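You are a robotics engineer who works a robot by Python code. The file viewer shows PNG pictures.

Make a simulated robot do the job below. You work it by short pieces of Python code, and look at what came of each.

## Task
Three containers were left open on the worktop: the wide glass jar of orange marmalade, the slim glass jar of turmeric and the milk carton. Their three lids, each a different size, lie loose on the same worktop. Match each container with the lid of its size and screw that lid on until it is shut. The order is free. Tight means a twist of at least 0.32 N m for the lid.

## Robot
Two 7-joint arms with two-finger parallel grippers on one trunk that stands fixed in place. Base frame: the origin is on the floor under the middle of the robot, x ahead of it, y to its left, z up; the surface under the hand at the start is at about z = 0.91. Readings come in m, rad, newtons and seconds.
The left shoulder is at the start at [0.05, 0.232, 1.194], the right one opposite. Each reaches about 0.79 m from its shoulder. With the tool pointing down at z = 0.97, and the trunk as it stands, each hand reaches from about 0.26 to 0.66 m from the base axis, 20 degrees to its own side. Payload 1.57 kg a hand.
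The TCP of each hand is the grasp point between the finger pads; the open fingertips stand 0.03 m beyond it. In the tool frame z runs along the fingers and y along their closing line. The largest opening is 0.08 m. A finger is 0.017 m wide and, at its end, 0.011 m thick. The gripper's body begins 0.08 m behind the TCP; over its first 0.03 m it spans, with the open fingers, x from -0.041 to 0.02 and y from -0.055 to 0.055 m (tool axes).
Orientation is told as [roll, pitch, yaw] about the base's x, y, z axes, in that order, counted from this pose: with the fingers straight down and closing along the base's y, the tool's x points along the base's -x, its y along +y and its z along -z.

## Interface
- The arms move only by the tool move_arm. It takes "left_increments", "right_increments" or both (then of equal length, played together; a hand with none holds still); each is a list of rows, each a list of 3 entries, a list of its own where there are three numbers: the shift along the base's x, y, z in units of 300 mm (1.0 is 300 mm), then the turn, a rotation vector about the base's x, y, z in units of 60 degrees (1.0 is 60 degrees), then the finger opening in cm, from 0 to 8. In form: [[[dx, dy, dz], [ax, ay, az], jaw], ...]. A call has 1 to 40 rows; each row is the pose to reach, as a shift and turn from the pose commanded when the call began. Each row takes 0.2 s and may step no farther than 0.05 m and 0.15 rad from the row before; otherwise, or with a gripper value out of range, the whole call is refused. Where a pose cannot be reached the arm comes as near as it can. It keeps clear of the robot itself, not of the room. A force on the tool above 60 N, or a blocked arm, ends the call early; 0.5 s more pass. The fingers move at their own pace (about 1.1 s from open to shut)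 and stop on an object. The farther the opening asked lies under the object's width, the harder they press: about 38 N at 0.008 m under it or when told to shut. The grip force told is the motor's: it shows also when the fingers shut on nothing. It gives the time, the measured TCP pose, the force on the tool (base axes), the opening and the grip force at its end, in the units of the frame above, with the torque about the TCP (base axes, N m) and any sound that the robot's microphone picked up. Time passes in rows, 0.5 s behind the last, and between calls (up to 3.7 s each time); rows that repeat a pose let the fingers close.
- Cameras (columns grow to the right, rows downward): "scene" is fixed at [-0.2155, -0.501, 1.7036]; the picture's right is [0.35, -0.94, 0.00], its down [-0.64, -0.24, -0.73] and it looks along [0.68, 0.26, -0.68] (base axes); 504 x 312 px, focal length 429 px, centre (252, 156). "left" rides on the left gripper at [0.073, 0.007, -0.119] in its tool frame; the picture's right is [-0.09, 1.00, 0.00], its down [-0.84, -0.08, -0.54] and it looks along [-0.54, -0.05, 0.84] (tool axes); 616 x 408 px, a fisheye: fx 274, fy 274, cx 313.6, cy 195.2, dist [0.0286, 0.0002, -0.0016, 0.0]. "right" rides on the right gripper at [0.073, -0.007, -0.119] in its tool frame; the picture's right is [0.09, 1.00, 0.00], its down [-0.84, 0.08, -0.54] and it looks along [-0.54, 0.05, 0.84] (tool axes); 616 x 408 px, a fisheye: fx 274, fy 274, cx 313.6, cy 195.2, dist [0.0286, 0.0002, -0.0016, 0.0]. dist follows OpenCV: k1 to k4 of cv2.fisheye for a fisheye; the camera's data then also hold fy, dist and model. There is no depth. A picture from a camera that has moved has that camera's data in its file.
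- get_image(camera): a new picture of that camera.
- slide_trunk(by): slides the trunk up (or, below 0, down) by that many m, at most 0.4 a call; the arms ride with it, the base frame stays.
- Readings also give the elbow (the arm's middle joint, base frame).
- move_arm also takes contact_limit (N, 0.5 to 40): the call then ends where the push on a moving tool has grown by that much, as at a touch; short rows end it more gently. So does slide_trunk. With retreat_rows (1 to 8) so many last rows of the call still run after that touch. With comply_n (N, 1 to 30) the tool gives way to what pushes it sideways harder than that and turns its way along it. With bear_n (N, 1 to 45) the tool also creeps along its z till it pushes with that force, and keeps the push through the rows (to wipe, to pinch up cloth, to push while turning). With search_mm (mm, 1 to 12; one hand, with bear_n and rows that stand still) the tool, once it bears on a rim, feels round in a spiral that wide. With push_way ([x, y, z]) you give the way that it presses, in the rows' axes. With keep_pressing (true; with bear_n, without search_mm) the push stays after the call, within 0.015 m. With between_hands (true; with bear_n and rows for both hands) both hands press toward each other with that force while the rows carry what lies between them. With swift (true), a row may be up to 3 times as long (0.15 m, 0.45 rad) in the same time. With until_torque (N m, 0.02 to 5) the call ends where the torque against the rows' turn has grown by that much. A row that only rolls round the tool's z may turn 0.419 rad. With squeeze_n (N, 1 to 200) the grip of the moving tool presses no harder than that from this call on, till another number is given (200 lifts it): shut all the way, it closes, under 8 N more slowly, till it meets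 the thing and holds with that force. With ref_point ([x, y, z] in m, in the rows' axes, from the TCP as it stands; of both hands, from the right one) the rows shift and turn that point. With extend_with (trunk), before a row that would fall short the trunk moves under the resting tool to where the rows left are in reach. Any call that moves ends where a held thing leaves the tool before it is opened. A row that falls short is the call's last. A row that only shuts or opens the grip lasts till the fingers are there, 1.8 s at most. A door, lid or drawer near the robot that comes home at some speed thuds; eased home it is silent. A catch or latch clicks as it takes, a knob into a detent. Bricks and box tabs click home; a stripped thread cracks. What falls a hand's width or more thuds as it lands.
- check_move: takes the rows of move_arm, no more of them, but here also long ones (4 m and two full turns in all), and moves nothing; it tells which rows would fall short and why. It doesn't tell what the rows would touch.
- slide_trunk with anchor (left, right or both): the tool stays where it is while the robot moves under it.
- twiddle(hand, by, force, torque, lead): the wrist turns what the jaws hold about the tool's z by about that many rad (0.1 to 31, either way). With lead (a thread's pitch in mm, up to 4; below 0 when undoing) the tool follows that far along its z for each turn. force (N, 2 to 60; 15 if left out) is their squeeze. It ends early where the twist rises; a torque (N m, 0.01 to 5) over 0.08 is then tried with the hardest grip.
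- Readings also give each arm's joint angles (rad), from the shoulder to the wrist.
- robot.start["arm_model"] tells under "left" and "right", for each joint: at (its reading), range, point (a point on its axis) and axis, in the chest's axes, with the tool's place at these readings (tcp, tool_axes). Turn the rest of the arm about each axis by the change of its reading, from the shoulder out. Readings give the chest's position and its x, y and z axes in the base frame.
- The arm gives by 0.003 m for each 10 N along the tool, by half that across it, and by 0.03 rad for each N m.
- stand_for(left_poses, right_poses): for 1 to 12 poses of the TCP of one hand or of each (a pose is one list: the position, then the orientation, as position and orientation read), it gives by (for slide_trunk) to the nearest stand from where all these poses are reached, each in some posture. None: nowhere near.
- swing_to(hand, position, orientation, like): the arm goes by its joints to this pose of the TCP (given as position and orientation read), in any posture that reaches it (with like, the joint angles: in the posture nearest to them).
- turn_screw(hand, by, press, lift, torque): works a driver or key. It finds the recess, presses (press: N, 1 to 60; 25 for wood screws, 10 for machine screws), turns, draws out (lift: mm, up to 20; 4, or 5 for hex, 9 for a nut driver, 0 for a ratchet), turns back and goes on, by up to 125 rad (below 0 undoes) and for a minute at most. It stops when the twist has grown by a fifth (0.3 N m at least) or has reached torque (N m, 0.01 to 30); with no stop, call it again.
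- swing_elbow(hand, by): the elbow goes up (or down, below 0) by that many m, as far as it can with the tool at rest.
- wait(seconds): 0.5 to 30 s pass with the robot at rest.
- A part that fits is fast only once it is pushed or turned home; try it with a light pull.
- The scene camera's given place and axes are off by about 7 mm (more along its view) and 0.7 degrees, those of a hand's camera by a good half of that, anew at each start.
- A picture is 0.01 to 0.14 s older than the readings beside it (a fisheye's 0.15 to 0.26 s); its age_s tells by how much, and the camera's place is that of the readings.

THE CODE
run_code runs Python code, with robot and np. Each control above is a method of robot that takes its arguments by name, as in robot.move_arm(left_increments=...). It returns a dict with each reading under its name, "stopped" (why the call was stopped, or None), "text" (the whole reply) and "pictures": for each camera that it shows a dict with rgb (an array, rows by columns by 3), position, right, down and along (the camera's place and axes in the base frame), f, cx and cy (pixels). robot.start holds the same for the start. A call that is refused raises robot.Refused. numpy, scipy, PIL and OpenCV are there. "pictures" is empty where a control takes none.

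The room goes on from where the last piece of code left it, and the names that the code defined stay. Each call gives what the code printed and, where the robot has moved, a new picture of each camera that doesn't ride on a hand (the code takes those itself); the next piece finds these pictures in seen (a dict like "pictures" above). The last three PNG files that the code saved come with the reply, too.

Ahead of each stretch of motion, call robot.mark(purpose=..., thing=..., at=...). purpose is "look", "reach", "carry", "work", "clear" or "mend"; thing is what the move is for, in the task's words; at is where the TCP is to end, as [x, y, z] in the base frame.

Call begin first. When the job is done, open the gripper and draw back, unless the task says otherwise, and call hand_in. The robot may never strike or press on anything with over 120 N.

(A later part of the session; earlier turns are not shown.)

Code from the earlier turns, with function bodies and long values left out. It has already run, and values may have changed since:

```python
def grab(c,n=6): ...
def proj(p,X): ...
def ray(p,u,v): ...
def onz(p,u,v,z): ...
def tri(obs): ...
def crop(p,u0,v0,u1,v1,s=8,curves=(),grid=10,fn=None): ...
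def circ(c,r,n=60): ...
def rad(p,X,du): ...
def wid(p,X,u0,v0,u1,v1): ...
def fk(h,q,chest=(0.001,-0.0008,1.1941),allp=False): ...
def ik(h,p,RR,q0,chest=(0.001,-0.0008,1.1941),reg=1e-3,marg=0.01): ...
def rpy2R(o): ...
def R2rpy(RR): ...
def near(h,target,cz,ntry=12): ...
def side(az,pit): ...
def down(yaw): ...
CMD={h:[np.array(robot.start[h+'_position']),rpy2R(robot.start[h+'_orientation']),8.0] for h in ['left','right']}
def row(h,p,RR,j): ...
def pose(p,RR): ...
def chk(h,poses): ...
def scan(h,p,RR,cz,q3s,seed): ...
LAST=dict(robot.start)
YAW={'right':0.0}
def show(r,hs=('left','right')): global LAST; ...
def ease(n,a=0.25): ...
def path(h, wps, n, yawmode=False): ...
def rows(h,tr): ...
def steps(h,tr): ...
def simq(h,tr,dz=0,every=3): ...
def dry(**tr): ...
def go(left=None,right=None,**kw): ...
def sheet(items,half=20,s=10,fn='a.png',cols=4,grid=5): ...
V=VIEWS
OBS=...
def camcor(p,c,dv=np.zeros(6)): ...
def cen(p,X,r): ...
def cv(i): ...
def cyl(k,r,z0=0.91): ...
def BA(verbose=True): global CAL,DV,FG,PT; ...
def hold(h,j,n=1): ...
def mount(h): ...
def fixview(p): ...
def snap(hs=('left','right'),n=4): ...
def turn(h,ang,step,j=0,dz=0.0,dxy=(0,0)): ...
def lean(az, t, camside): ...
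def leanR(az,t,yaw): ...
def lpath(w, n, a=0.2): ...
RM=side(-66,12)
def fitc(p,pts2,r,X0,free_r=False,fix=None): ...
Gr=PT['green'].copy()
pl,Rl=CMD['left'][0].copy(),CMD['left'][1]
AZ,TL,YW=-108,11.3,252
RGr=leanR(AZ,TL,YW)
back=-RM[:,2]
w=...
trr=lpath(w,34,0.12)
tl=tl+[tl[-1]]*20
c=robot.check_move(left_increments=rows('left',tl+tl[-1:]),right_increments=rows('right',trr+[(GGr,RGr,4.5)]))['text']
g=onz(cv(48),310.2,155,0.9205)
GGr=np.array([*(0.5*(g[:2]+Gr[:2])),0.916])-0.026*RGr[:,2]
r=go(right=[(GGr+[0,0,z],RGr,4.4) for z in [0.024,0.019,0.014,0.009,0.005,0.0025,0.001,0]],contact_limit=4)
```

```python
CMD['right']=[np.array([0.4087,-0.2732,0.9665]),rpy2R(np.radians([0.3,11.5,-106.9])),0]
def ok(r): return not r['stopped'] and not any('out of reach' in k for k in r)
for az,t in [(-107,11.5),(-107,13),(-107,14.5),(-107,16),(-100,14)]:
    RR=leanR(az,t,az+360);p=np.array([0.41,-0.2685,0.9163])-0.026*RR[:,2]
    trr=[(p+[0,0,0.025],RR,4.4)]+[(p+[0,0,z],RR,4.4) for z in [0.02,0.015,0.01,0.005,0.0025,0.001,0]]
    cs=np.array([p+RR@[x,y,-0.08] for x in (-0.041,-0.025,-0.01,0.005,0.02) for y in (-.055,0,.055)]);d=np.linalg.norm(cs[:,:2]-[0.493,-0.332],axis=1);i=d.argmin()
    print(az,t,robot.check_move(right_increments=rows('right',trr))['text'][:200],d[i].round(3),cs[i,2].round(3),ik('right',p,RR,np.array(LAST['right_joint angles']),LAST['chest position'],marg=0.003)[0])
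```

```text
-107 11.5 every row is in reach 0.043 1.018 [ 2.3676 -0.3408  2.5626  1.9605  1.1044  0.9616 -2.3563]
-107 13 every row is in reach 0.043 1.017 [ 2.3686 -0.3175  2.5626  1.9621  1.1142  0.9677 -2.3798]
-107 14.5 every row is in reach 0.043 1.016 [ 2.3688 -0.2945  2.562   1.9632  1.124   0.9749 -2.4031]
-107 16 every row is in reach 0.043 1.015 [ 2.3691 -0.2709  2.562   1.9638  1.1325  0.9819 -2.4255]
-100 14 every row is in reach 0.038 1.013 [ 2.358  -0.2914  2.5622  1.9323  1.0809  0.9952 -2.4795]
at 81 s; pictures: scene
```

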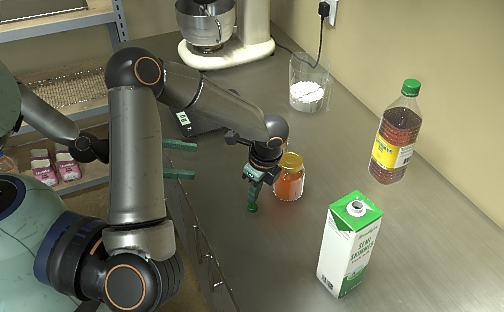

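```python
AZ,TL,YW=-107,14,253;RGr=leanR(AZ,TL,YW);GGr=np.array([0.41,-0.2685,0.9163])-0.026*RGr[:,2];print(GGr)
robot.mark(purpose='mend',thing='green lid of the milk carton',at=[float(v) for v in GGr+[0,0,0.025]])
r=go(right=hold('right',4.4))
robot.mark(purpose='reach',thing='green lid of the milk carton',at=[float(v) for v in GGr])
trr=[(GGr+[0,0,z],leanR(AZ,t,YW),4.4) for z,t in [(0.022,12.5),(0.018,13.4),(0.013,14),(0.008,14),(0.004,14),(0.0015,14),(0,14)]]
if r['right_grip_width']>0.04:
    r=go(right=trr,contact_limit=4)
    if ok(r) and abs(r['right_position'][2]-GGr[2])<0.002: go(right=hold('right',0))
snap()
crop(cv(-1),250,100,380,200,8,[],fn='right.png')
crop(cv(-2),270,30,430,190,7,[],fn='left.png')
```

```text
[ 0.4082 -0.2745  0.9415]
t 81.9 stopped None chest [-0.0001, 0.0003, 1.1419]
left p [0.3942, -0.1064, 1.0318] o [ -2.2  77.8 110.5] F [-0.1, 0.4, 0.7] T [-0.01, 0.01, 0.02] w 0.0798 gf 0.1 
    q [1.824, 0.431, -2.072, 2.152, 2.747, 0.522, 2.107] el [0.319, 0.3388, 1.2003]
right p [0.4087, -0.273, 0.967] o [   0.3   11.5 -106.9] F [-0.1, -0.5, -0.3] T [-0.02, -0.04, -0.02] w 0.0441 gf 0.0 
    q [2.438, -0.344, 2.562, 1.96, 1.037, 0.995, -2.306] el [0.2442, -0.1444, 1.3435]
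   left_mean force : [-0.02, -0.11, -0.13]
   right_mean force : [0.39, -0.07, -0.12]
   right joints allow a turn about the tool's z of : [0.0, -0.698]
t 83.7 stopped None chest [-0.0001, 0.0004, 1.1422]
left p [0.3941, -0.1064, 1.0317] o [ -2.2  77.8 110.5] F [0.4, -0.5, 0.1] T [0.0, -0.03, 0.0] w 0.0798 gf 0.1 
    q [1.822, 0.431, -2.072, 2.152, 2.745, 0.522, 2.107] el [0.319, 0.3388, 1.2003]
right p [0.4092, -0.2746, 0.9418] o [   0.    14.1 -107. ] F [-0.2, 0.4, 1.0] T [0.02, 0.0, 0.0] w 0.0441 gf 0.2 
    q [2.374, -0.291, 2.573, 1.962, 1.11, 0.962, -2.391] el [0.2604, -0.1593, 1.3337]
   right joints allow a turn about the tool's z of : [0.175, -0.524]
t 84.5 stopped None chest [-0.0001, 0.0003, 1.1422]
left p [0.3941, -0.1064, 1.0317] o [ -2.2  77.8 110.5] F [-0.1, -0.2, -0.3] T [-0.01, 0.01, -0.05] w 0.0798 gf 0.0 
    q [1.822, 0.431, -2.072, 2.152, 2.745, 0.522, 2.107] el [0.319, 0.3388, 1.2003]
right p [0.4092, -0.2745, 0.9418] o [   0.    14.1 -107. ] F [0.1, 0.1, 0.1] T [0.02, 0.01, 0.02] w 0.0262 gf 37.9 
    q [2.375, -0.293, 2.574, 1.962, 1.11, 0.962, -2.391] el [0.2611, -0.1564, 1.3407]
   left_mean force : [0.08, 0.18, 0.02]
   right_mean force : [-0.06, 0.07, -0.03]
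   right joints allow a turn about the tool's z of : [0.175, -0.524]
view 51 left [ 0.3929 -0.1065  1.0328]
view 52 right [ 0.4092 -0.2745  0.9415]
at 85 s; pictures: scene, right.png, left.png
```

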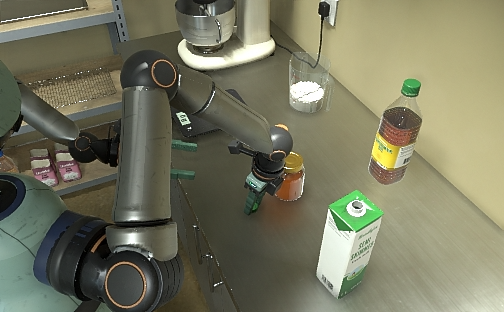

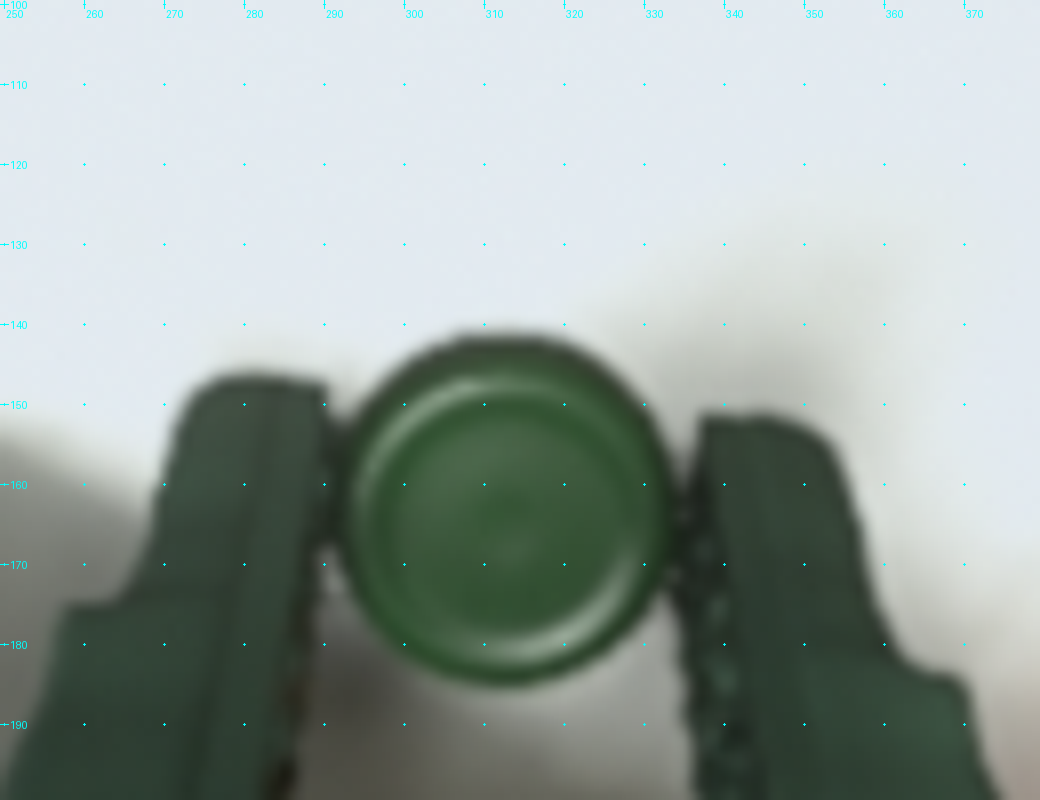

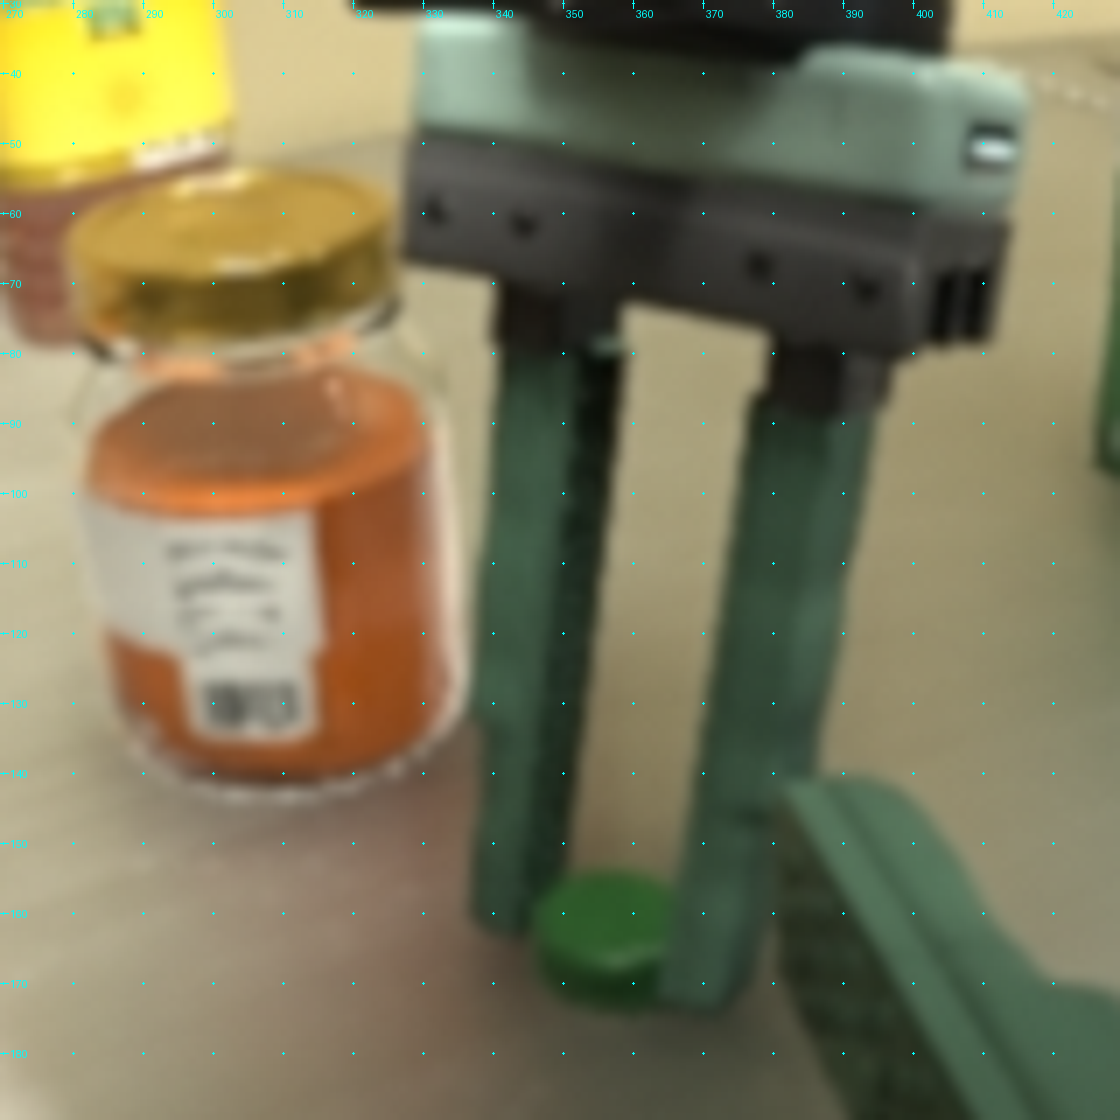

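```python
log=onz(cv(52),312.5,164.8,V[52]['tcp'][2]-0.021)-V[52]['tcp'];print(log)
SP=PT['spout'].copy();u73=np.array([np.cos(np.radians(73)),np.sin(np.radians(73)),0])
HV=np.array([SP[0]-log[0],SP[1]-log[1],1.194])+0.033*u73
trr=path('right',[(0.08,CMD['right'][0]+[-0.001,-0.001,0.03],RGr,0),(0.35,np.array([0.39,-0.305,1.07]),RGr,0),(0.75,np.array([0.34,-0.39,1.192]),RGr,0),(1,HV,RGr,0)],20)
c=robot.check_move(right_increments=rows('right',trr))['text'];print(c,steps('right',trr))
if c.startswith('every'):
    robot.mark(purpose='carry',thing='green lid to the milk carton',at=[float(SP[0]-log[0]),float(SP[1]-log[1]),1.17])
    go(right=trr);snap(('scene','right'))
    crop(cv(-1),230,110,400,290,7,[circ(SP,0.0088),circ(SP-[0,0,0.009],0.015)],fn='a.png')
    crop(cv(-2),310,140,400,240,10,[circ(SP,0.0088),circ(V[-1]['tcp']+log,0.0125)],fn='scene.png')
```

```text
[ 0.0015  0.0054 -0.021 ]
every row is in reach (np.float64(0.0280325055727371), 1.5860730508654654e-16)
t 88.9 stopped None chest [-0.0001, 0.0004, 1.1418]
left p [0.3941, -0.1063, 1.0318] o [ -2.2  77.8 110.5] F [0.2, -0.2, 0.1] T [0.04, 0.01, 0.02] w 0.0798 gf 0.1 
    q [1.824, 0.431, -2.072, 2.152, 2.747, 0.522, 2.107] el [0.319, 0.3388, 1.2003]
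right p [0.3024, -0.4747, 1.1953] o [  -0.1   14.  -106.7] F [0.1, -0.1, 0.7] T [-0.03, 0.01, -0.04] w 0.0262 gf 38.6 
    q [2.744, 0.04, 1.979, 1.478, 0.506, 1.656, -2.45] el [0.1708, -0.2623, 1.4081]
   right joints allow a turn about the tool's z of : [5.76, -0.698]
view 53 scene None
view 54 right [ 0.3031 -0.4732  1.1936]
at 89 s; pictures: scene, right.png, a.png, scene.png
```

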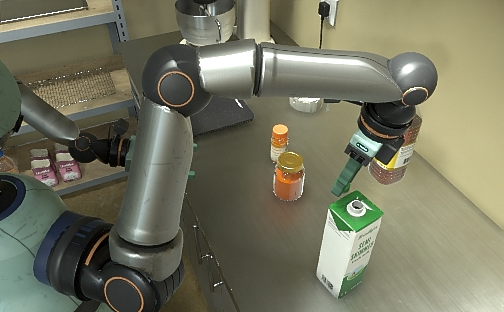

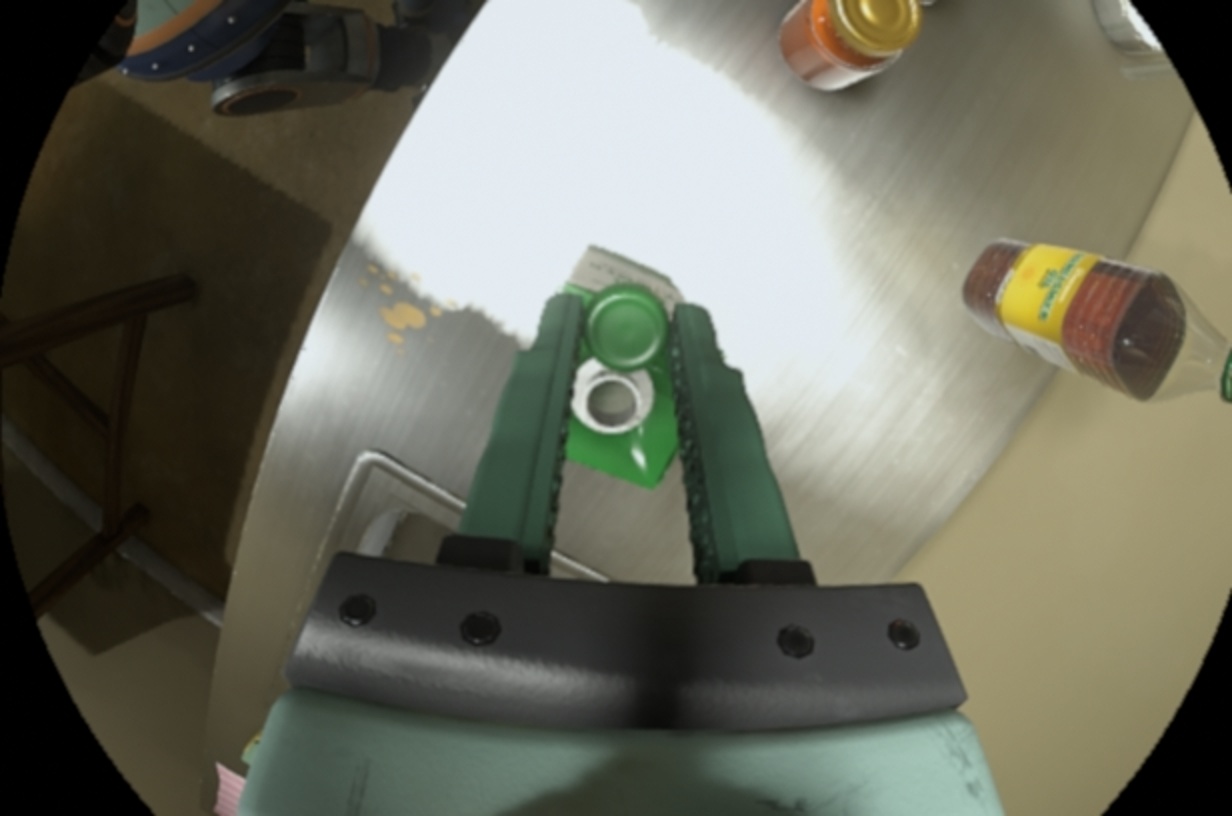

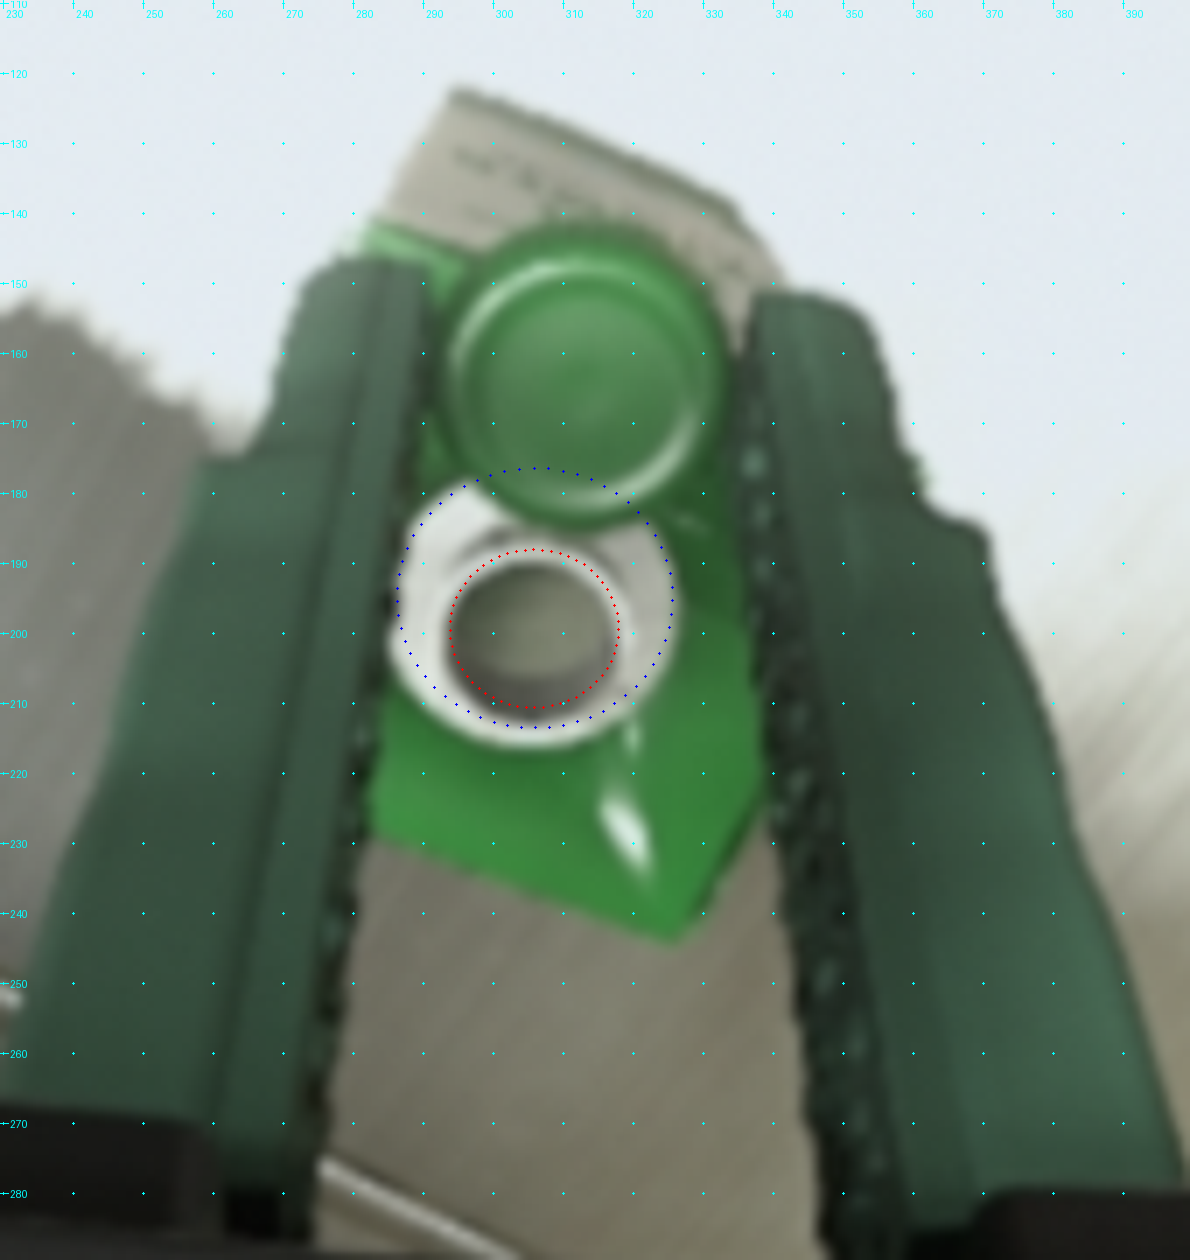

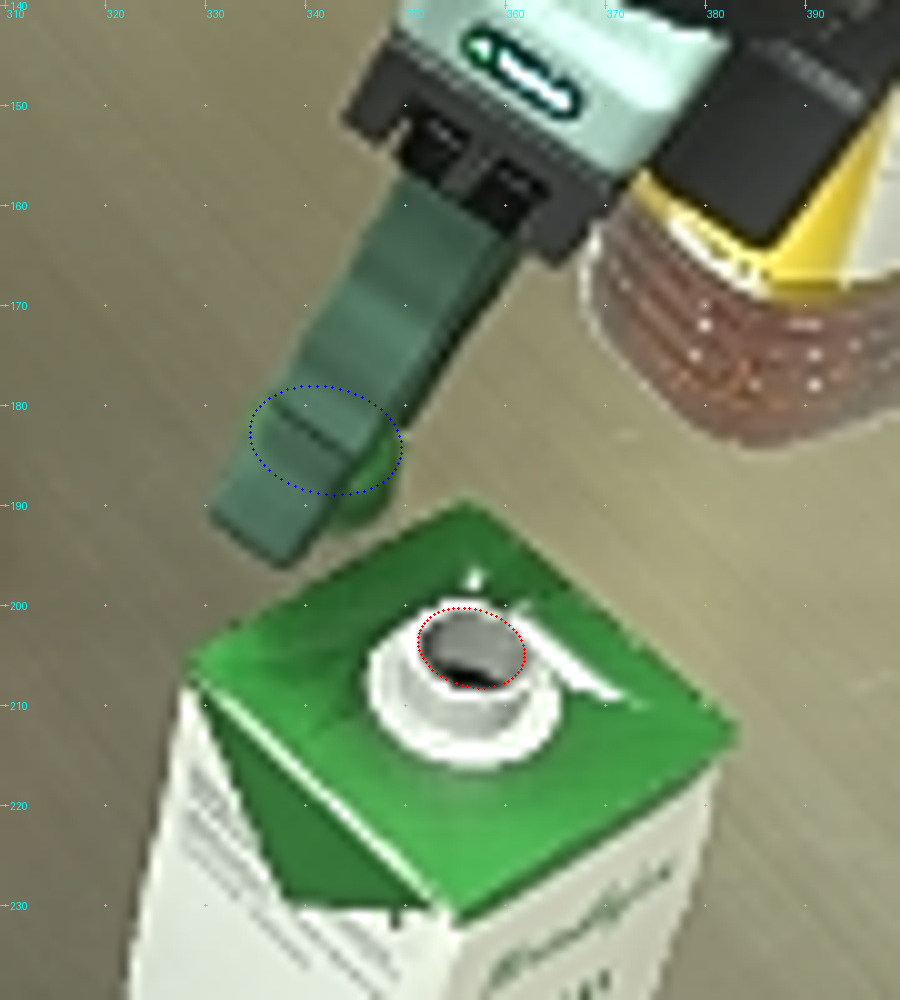

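```python
OBS['spout'][54]=(305.4,201.3);BA(False);print(PT['spout'],DV[54])
c=cv(54);SP=onz(c,305.4,201.3,PT['spout'][2]);tcp=V[54]['tcp']+DV[54][:3];cap=onz(c,312.5,164.8,tcp[2]-0.021);d=SP-cap;print(SP,cap,d)
p0=CMD['right'][0];tgt=np.r_[p0[:2]+d[:2],SP[2]+0.0315+0.006];print(p0,tgt)
trr=path('right',[(0.7,tgt+[0,0,0.005]+0.002*u73,RGr,0),(1,tgt,RGr,0)],9)
go(right=trr);snap(('scene','right'))
print(V[-1]['tcp']+log,SP)
crop(cv(-1),265,110,365,210,10,[circ(SP-[0,0,0.009],0.0152),circ(V[-1]['tcp']+log,0.0125)],fn='right.png')
crop(cv(-2),325,170,390,235,14,[circ(SP-[0,0,0.009],0.0152),circ(V[-1]['tcp']+log,0.0125),circ([*SP[:2],V[-1]['tcp'][2]-0.0315],0.0131)],fn='scene.png')
```

```text
[ 0.2934 -0.4988  1.1459] [ 0.0001  0.0004 -0.0001  0.0003 -0.0001  0.    ]
[ 0.2934 -0.4988  1.1459] [ 0.3047 -0.4673  1.1725] [-0.0114 -0.0315 -0.0265]
[ 0.3018 -0.4726  1.194 ] [ 0.2904 -0.5041  1.1834]
t 91.1 stopped None chest [-0.0001, 0.0003, 1.1418]
left p [0.3941, -0.1064, 1.0318] o [ -2.2  77.8 110.5] F [-0.5, 0.6, 0.5] T [-0.03, -0.02, 0.02] w 0.0798 gf 0.1 
    q [1.824, 0.431, -2.072, 2.152, 2.747, 0.522, 2.107] el [0.319, 0.3388, 1.2003]
right p [0.2894, -0.5056, 1.1826] o [   0.1   14.  -106.9] F [0.1, -0.5, -0.2] T [0.0, 0.0, 0.0] w 0.0262 gf 37.9 
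    q [2.737, 0.129, 1.951, 1.435, 0.478, 1.635, -2.498] el [0.1707, -0.2882, 1.4023]
   right joints allow a turn about the tool's z of : [5.76, -0.698]
view 55 scene None
view 56 right [ 0.2922 -0.5042  1.1822]
[ 0.2937 -0.4988  1.1612] [ 0.2934 -0.4988  1.1459]
at 91 s; pictures: scene, right.png, scene.png
```

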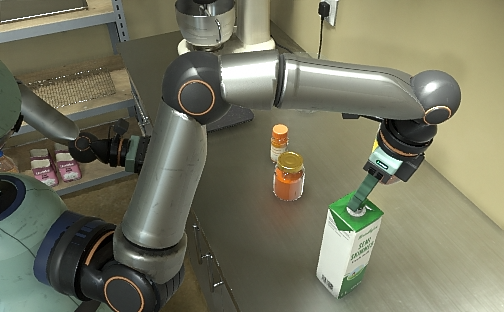

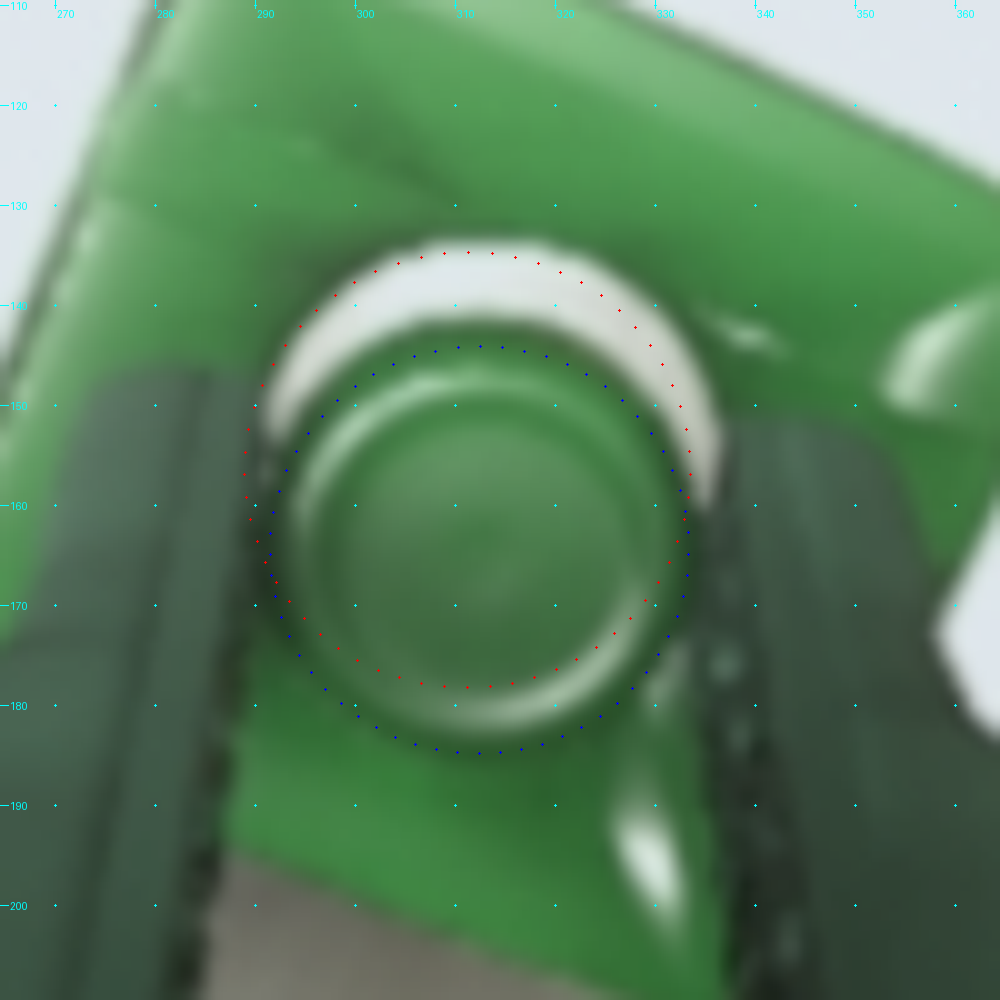

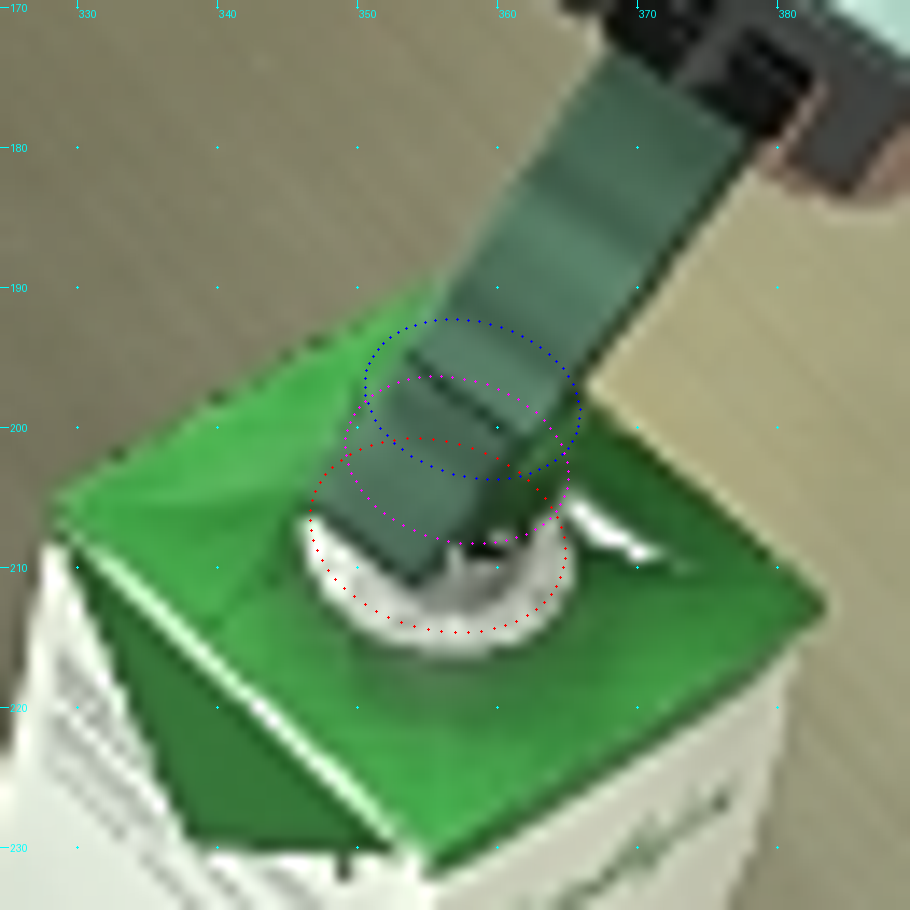

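```python
p0=CMD['right'][0];xy=p0[:2]+[0.0007,-0.0002]
r=go(right=[(np.r_[xy,z],RGr,0) for z in np.arange(1.182,1.1655,-0.0015)],contact_limit=2.5);snap(('scene','right'))
print(V[-1]['tcp']+log,SP)
def look():
    cc=V[-1]['tcp']+log
    crop(cv(-1),265,110,365,210,10,[circ([*cc[:2],1.135],0.0158),circ(cc,0.0125)],fn='right.png')
    crop(cv(-2),325,170,390,235,14,[circ([*SP[:2],1.135],0.0158)],fn='scene.png')
look()
```

```text
t 93.2 stopped stopped in row 8 (right hand): the force on the tool changed by as much as was asked; the commanded pose now lies on the row's line, as far along as the tool got chest [0.0, 0.0003, 1.1418]
left p [0.3942, -0.1064, 1.0317] o [ -2.2  77.7 110.5] F [0.1, 0.7, -0.3] T [-0.01, 0.01, 0.0] w 0.0798 gf 0.1 
    q [1.824, 0.431, -2.072, 2.152, 2.747, 0.522, 2.107] el [0.319, 0.3388, 1.2003]
right p [0.2908, -0.505, 1.1739] o [   0.1   14.  -106.9] F [0.4, -0.4, -1.2] T [0.01, -0.02, 0.0] w 0.0262 gf 38.3 
    q [2.73, 0.131, 1.955, 1.459, 0.482, 1.609, -2.506] el [0.1752, -0.2901, 1.4048]
   right joints allow a turn about the tool's z of : [5.934, -0.698]
   stopped in row 8 (right hand) : the force on the tool changed by as much as was asked; the commanded pose now lies on the row's line, as far along as the tool got
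view 57 scene None
view 58 right [ 0.292  -0.5054  1.1732]
[ 0.2935 -0.5     1.1522] [ 0.2934 -0.4988  1.1459]
at 93 s; pictures: scene, right.png, scene.png
```

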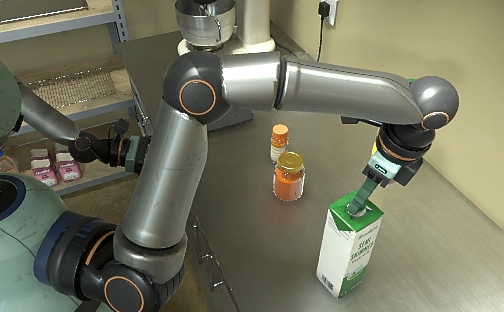

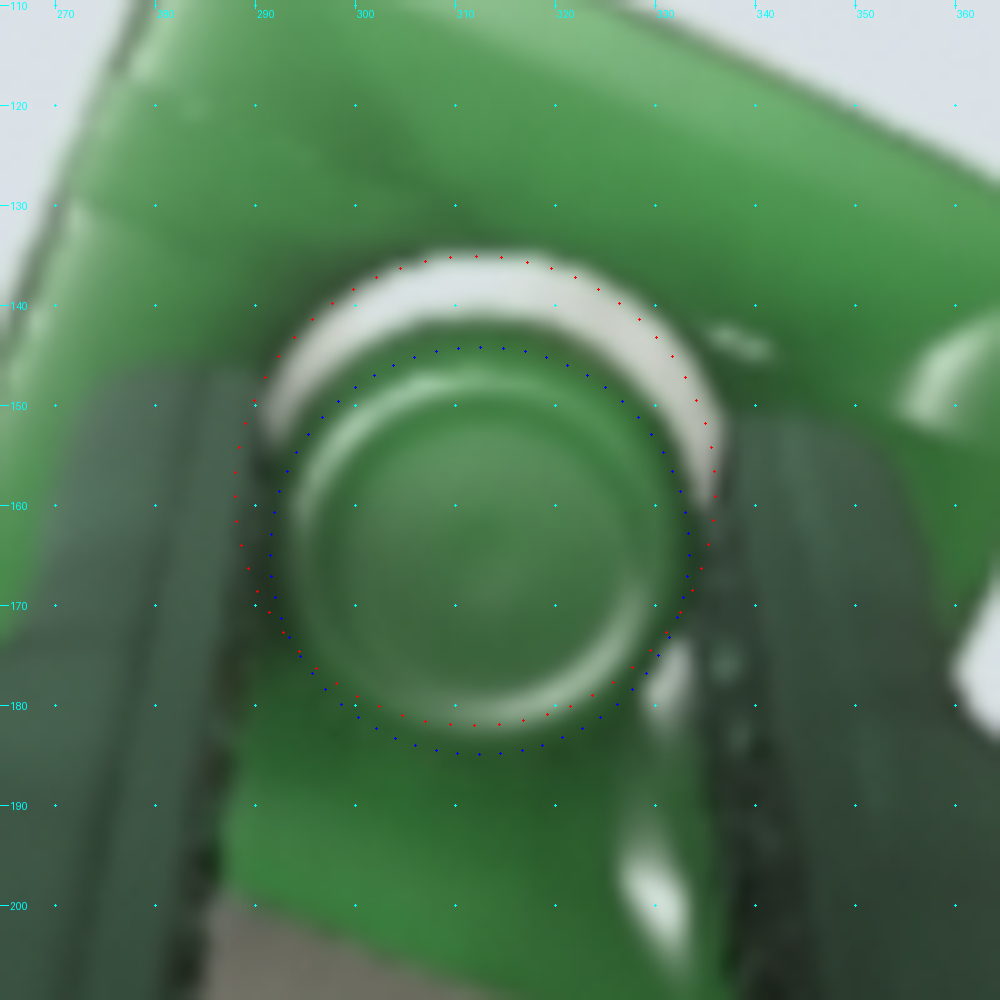

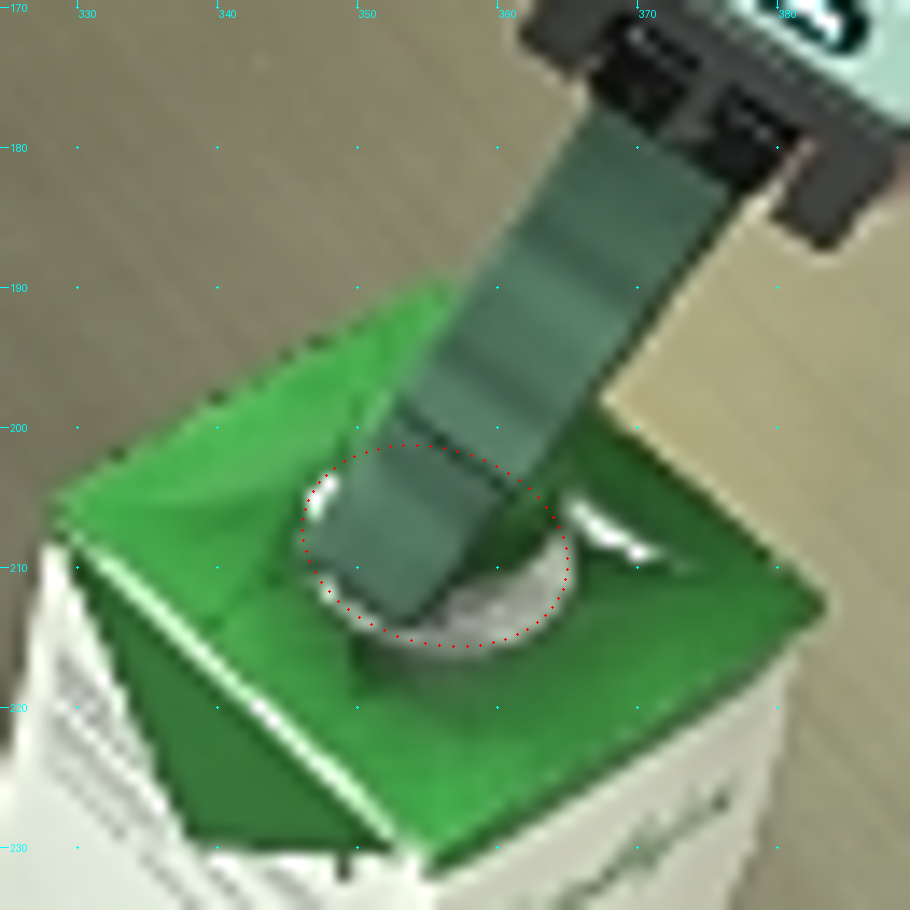

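```python
p0=CMD['right'][0];RR=CMD['right'][1];dd=0.0006*RR[:,1]
r=go(right=[(p0+dd*f,RR,0) for f in [0.5,1,1,1,1]],bear_n=3.5,push_way=[0,0,-1]);snap(('scene','right'))
print(V[-1]['tcp']+log,SP);look()
```

```text
t 94.5 stopped None chest [-0.0002, 0.0004, 1.1419]
left p [0.3941, -0.1063, 1.0319] o [ -2.3  77.6 110.5] F [0.3, 0.4, -0.5] T [-0.01, 0.0, 0.01] w 0.0798 gf 0.0 
    q [1.824, 0.431, -2.072, 2.152, 2.747, 0.522, 2.107] el [0.319, 0.3388, 1.2003]
right p [0.2915, -0.504, 1.1711] o [   0.1   13.9 -106.8] F [0.5, -2.8, 4.8] T [-0.01, -0.03, -0.02] w 0.0262 gf 38.3 
    q [2.728, 0.129, 1.958, 1.473, 0.485, 1.593, -2.512] el [0.1752, -0.2901, 1.4048]
   left_mean force : [-0.02, -0.1, -0.25]
   right_mean force : [-0.05, -0.96, 1.47]
   right joints allow a turn about the tool's z of : [5.934, -0.698]
view 59 scene None
view 60 right [ 0.2913 -0.5045  1.1689]
[ 0.2928 -0.4991  1.1479] [ 0.2934 -0.4988  1.1459]
at 95 s; pictures: scene, right.png, scene.png
```

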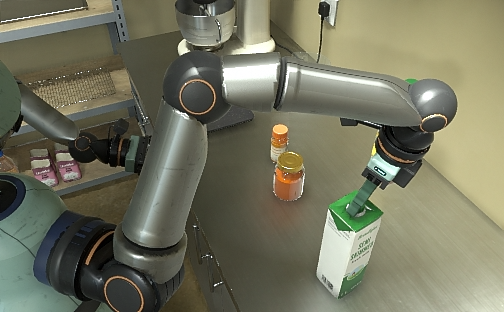

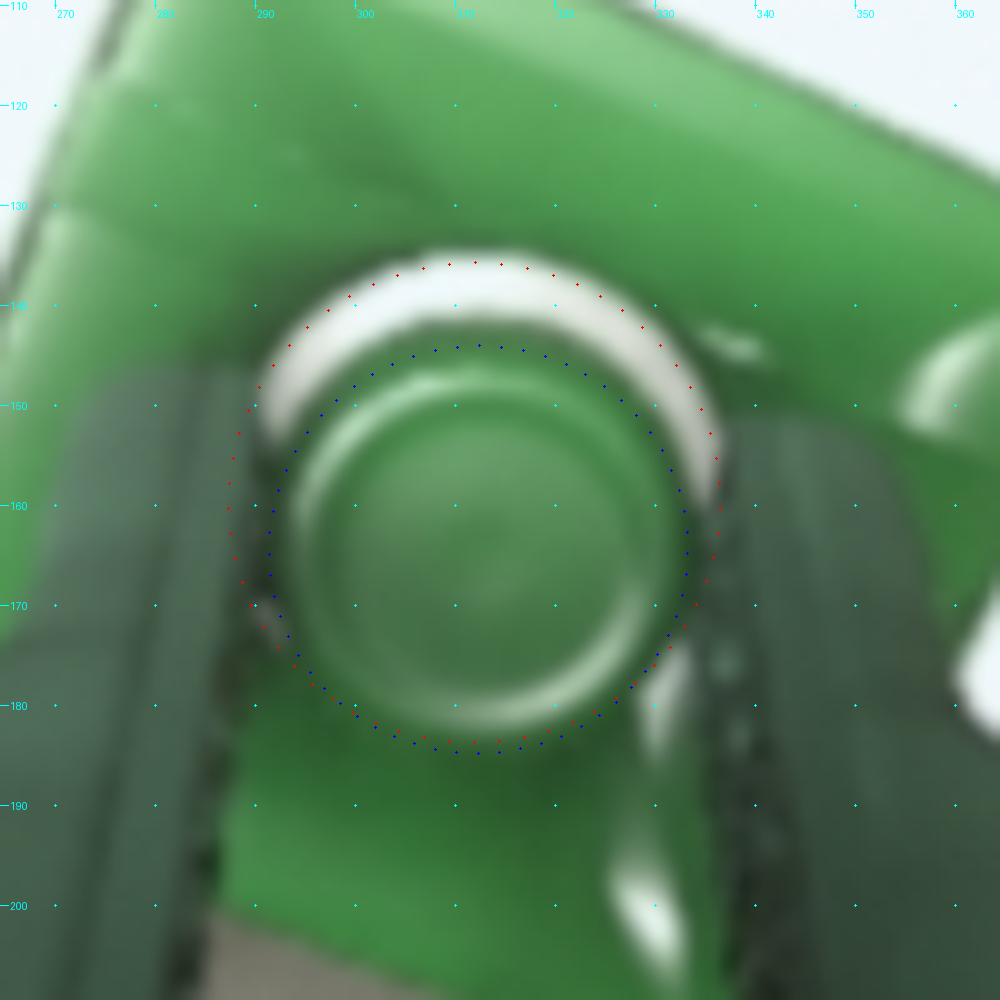

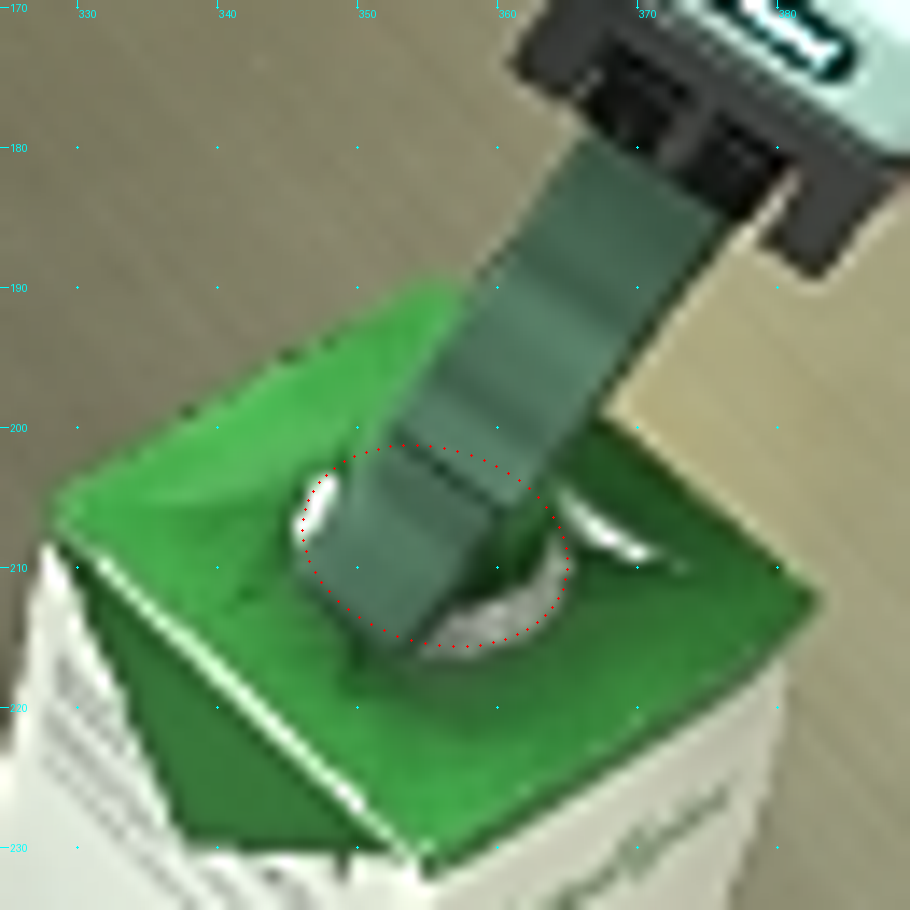

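```python
UP=np.array([0.2928,-0.4993,1.1715]);RU=down(257)
robot.mark(purpose='reach',thing='green lid on the milk carton',at=[float(v) for v in UP])
CMD['right'][2]=4.0
trr=hold('right',4.0)+path('right',[(1,UP,RU,4.0)],6)
c=robot.check_move(right_increments=rows('right',trr))['text'];print(c,steps('right',trr))
if c.startswith('every'):
    go(right=trr);snap(('scene','right'))
    t=V[-1]['tcp']
    crop(cv(-1),265,110,365,210,10,[circ([*t[:2],1.135],0.0158),circ([*t[:2],1.149],0.0125)],fn='right.png')
    crop(cv(-2),325,170,390,235,14,[circ([*SP[:2],1.135],0.0158)],fn='scene.png')
```

```text
every row is in reach (np.float64(0.0009785703858180572), 0.050182344107123425)
t 97.1 stopped None chest [-0.0001, 0.0002, 1.1418]
left p [0.3941, -0.1065, 1.0317] o [ -2.3  77.6 110.6] F [0.4, 0.5, 0.9] T [0.03, -0.01, 0.02] w 0.0798 gf 0.0 
    q [1.824, 0.431, -2.072, 2.152, 2.747, 0.522, 2.107] el [0.319, 0.3388, 1.2003]
right p [0.2932, -0.5014, 1.1678] o [  -0.1    0.2 -103.1] F [-0.3, 0.2, 0.0] T [-0.01, 0.01, -0.01] w 0.0401 gf 0.0 
    q [2.691, -0.044, 1.958, 1.597, 0.438, 1.421, -2.553] el [0.1836, -0.2359, 1.4048]
   right joints allow a turn about the tool's z of : [6.109, -0.698]
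view 61 scene None
view 62 right [ 0.2938 -0.499   1.1673]
at 97 s; pictures: scene, right.png, scene.png
```

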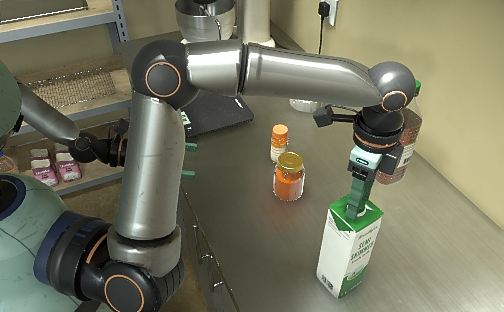

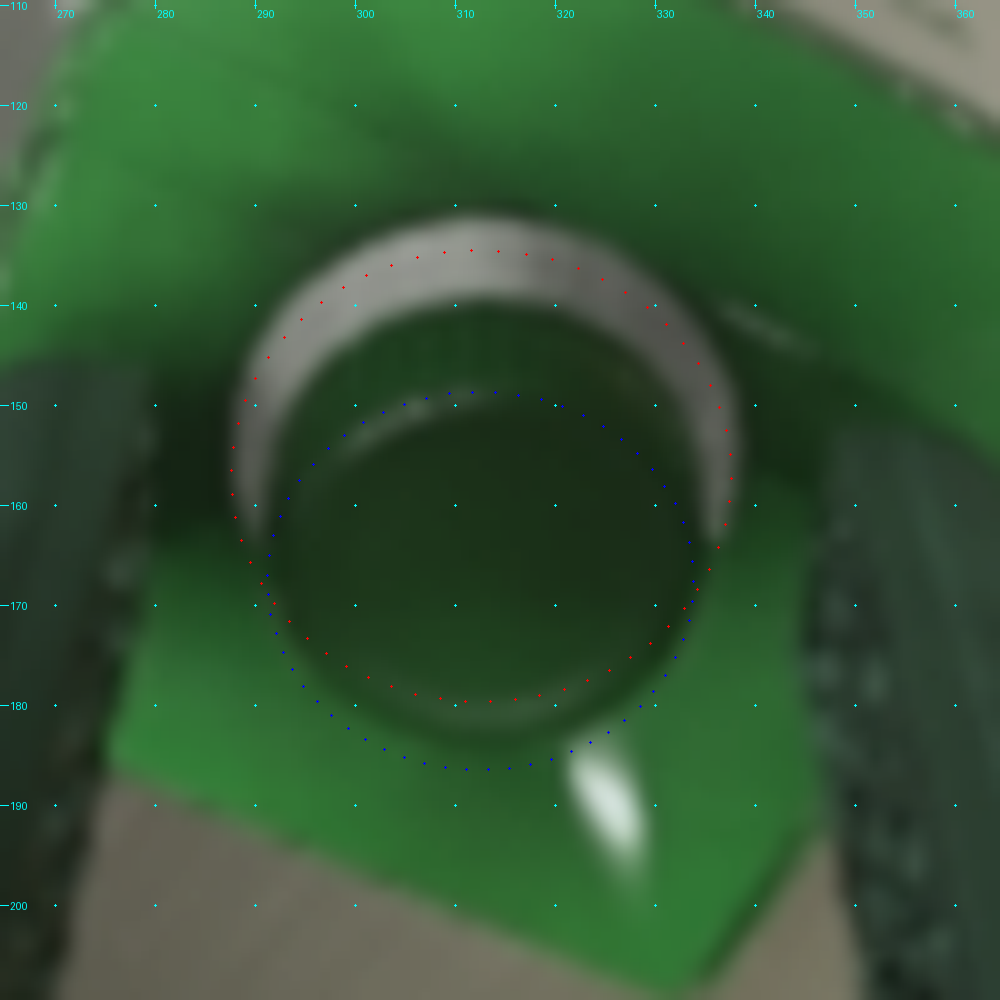

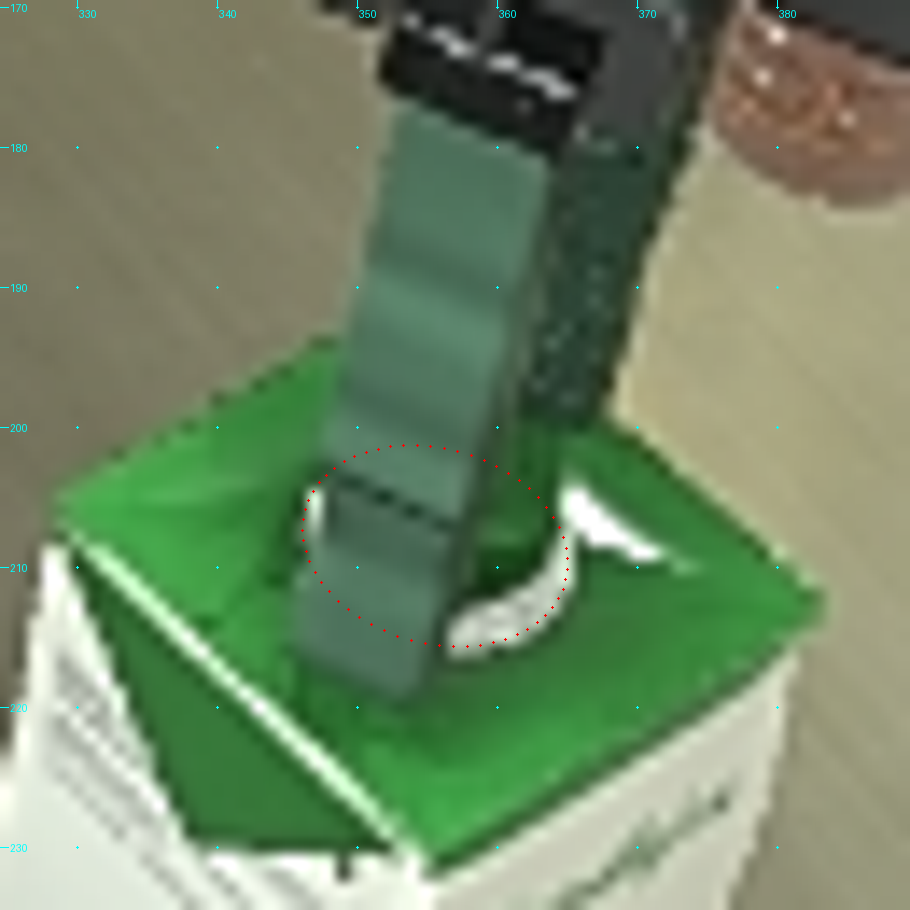

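```python
robot.mark(purpose='work',thing='green lid on the milk carton',at=[0.2935,-0.499,1.167])
pp=CMD['right'][0]+RU@[0.0009,0,0]+[0,0,0.0012]
r=go(right=[(pp,RU,3.3),(pp,RU,0)]);snap(('scene','left','right'))
t=V[-1]['tcp']
crop(cv(-1),265,110,365,210,8,[circ([*t[:2],1.135],0.0158),circ([*t[:2],1.149],0.0125)],fn='right.png')
```

```text
t 97.7 stopped None chest [0.0, 0.0003, 1.1418]
left p [0.3942, -0.1064, 1.0317] o [ -2.3  77.6 110.6] F [0.0, -0.1, -0.7] T [0.01, -0.01, 0.03] w 0.0798 gf 0.0 
    q [1.824, 0.431, -2.072, 2.152, 2.747, 0.522, 2.107] el [0.319, 0.3388, 1.2003]
right p [0.2932, -0.4996, 1.1695] o [  -0.1    0.2 -103.1] F [0.6, -0.2, 0.3] T [-0.04, 0.02, 0.0] w 0.026 gf 38.3 
    q [2.693, -0.047, 1.958, 1.597, 0.438, 1.422, -2.552] el [0.1856, -0.2367, 1.4035]
   right joints allow a turn about the tool's z of : [6.109, -0.698]
view 63 scene None
view 64 left [ 0.393  -0.1065  1.0327]
view 65 right [ 0.2946 -0.4995  1.1687]
at 98 s; pictures: scene, scene.png, left.png, right.png
```

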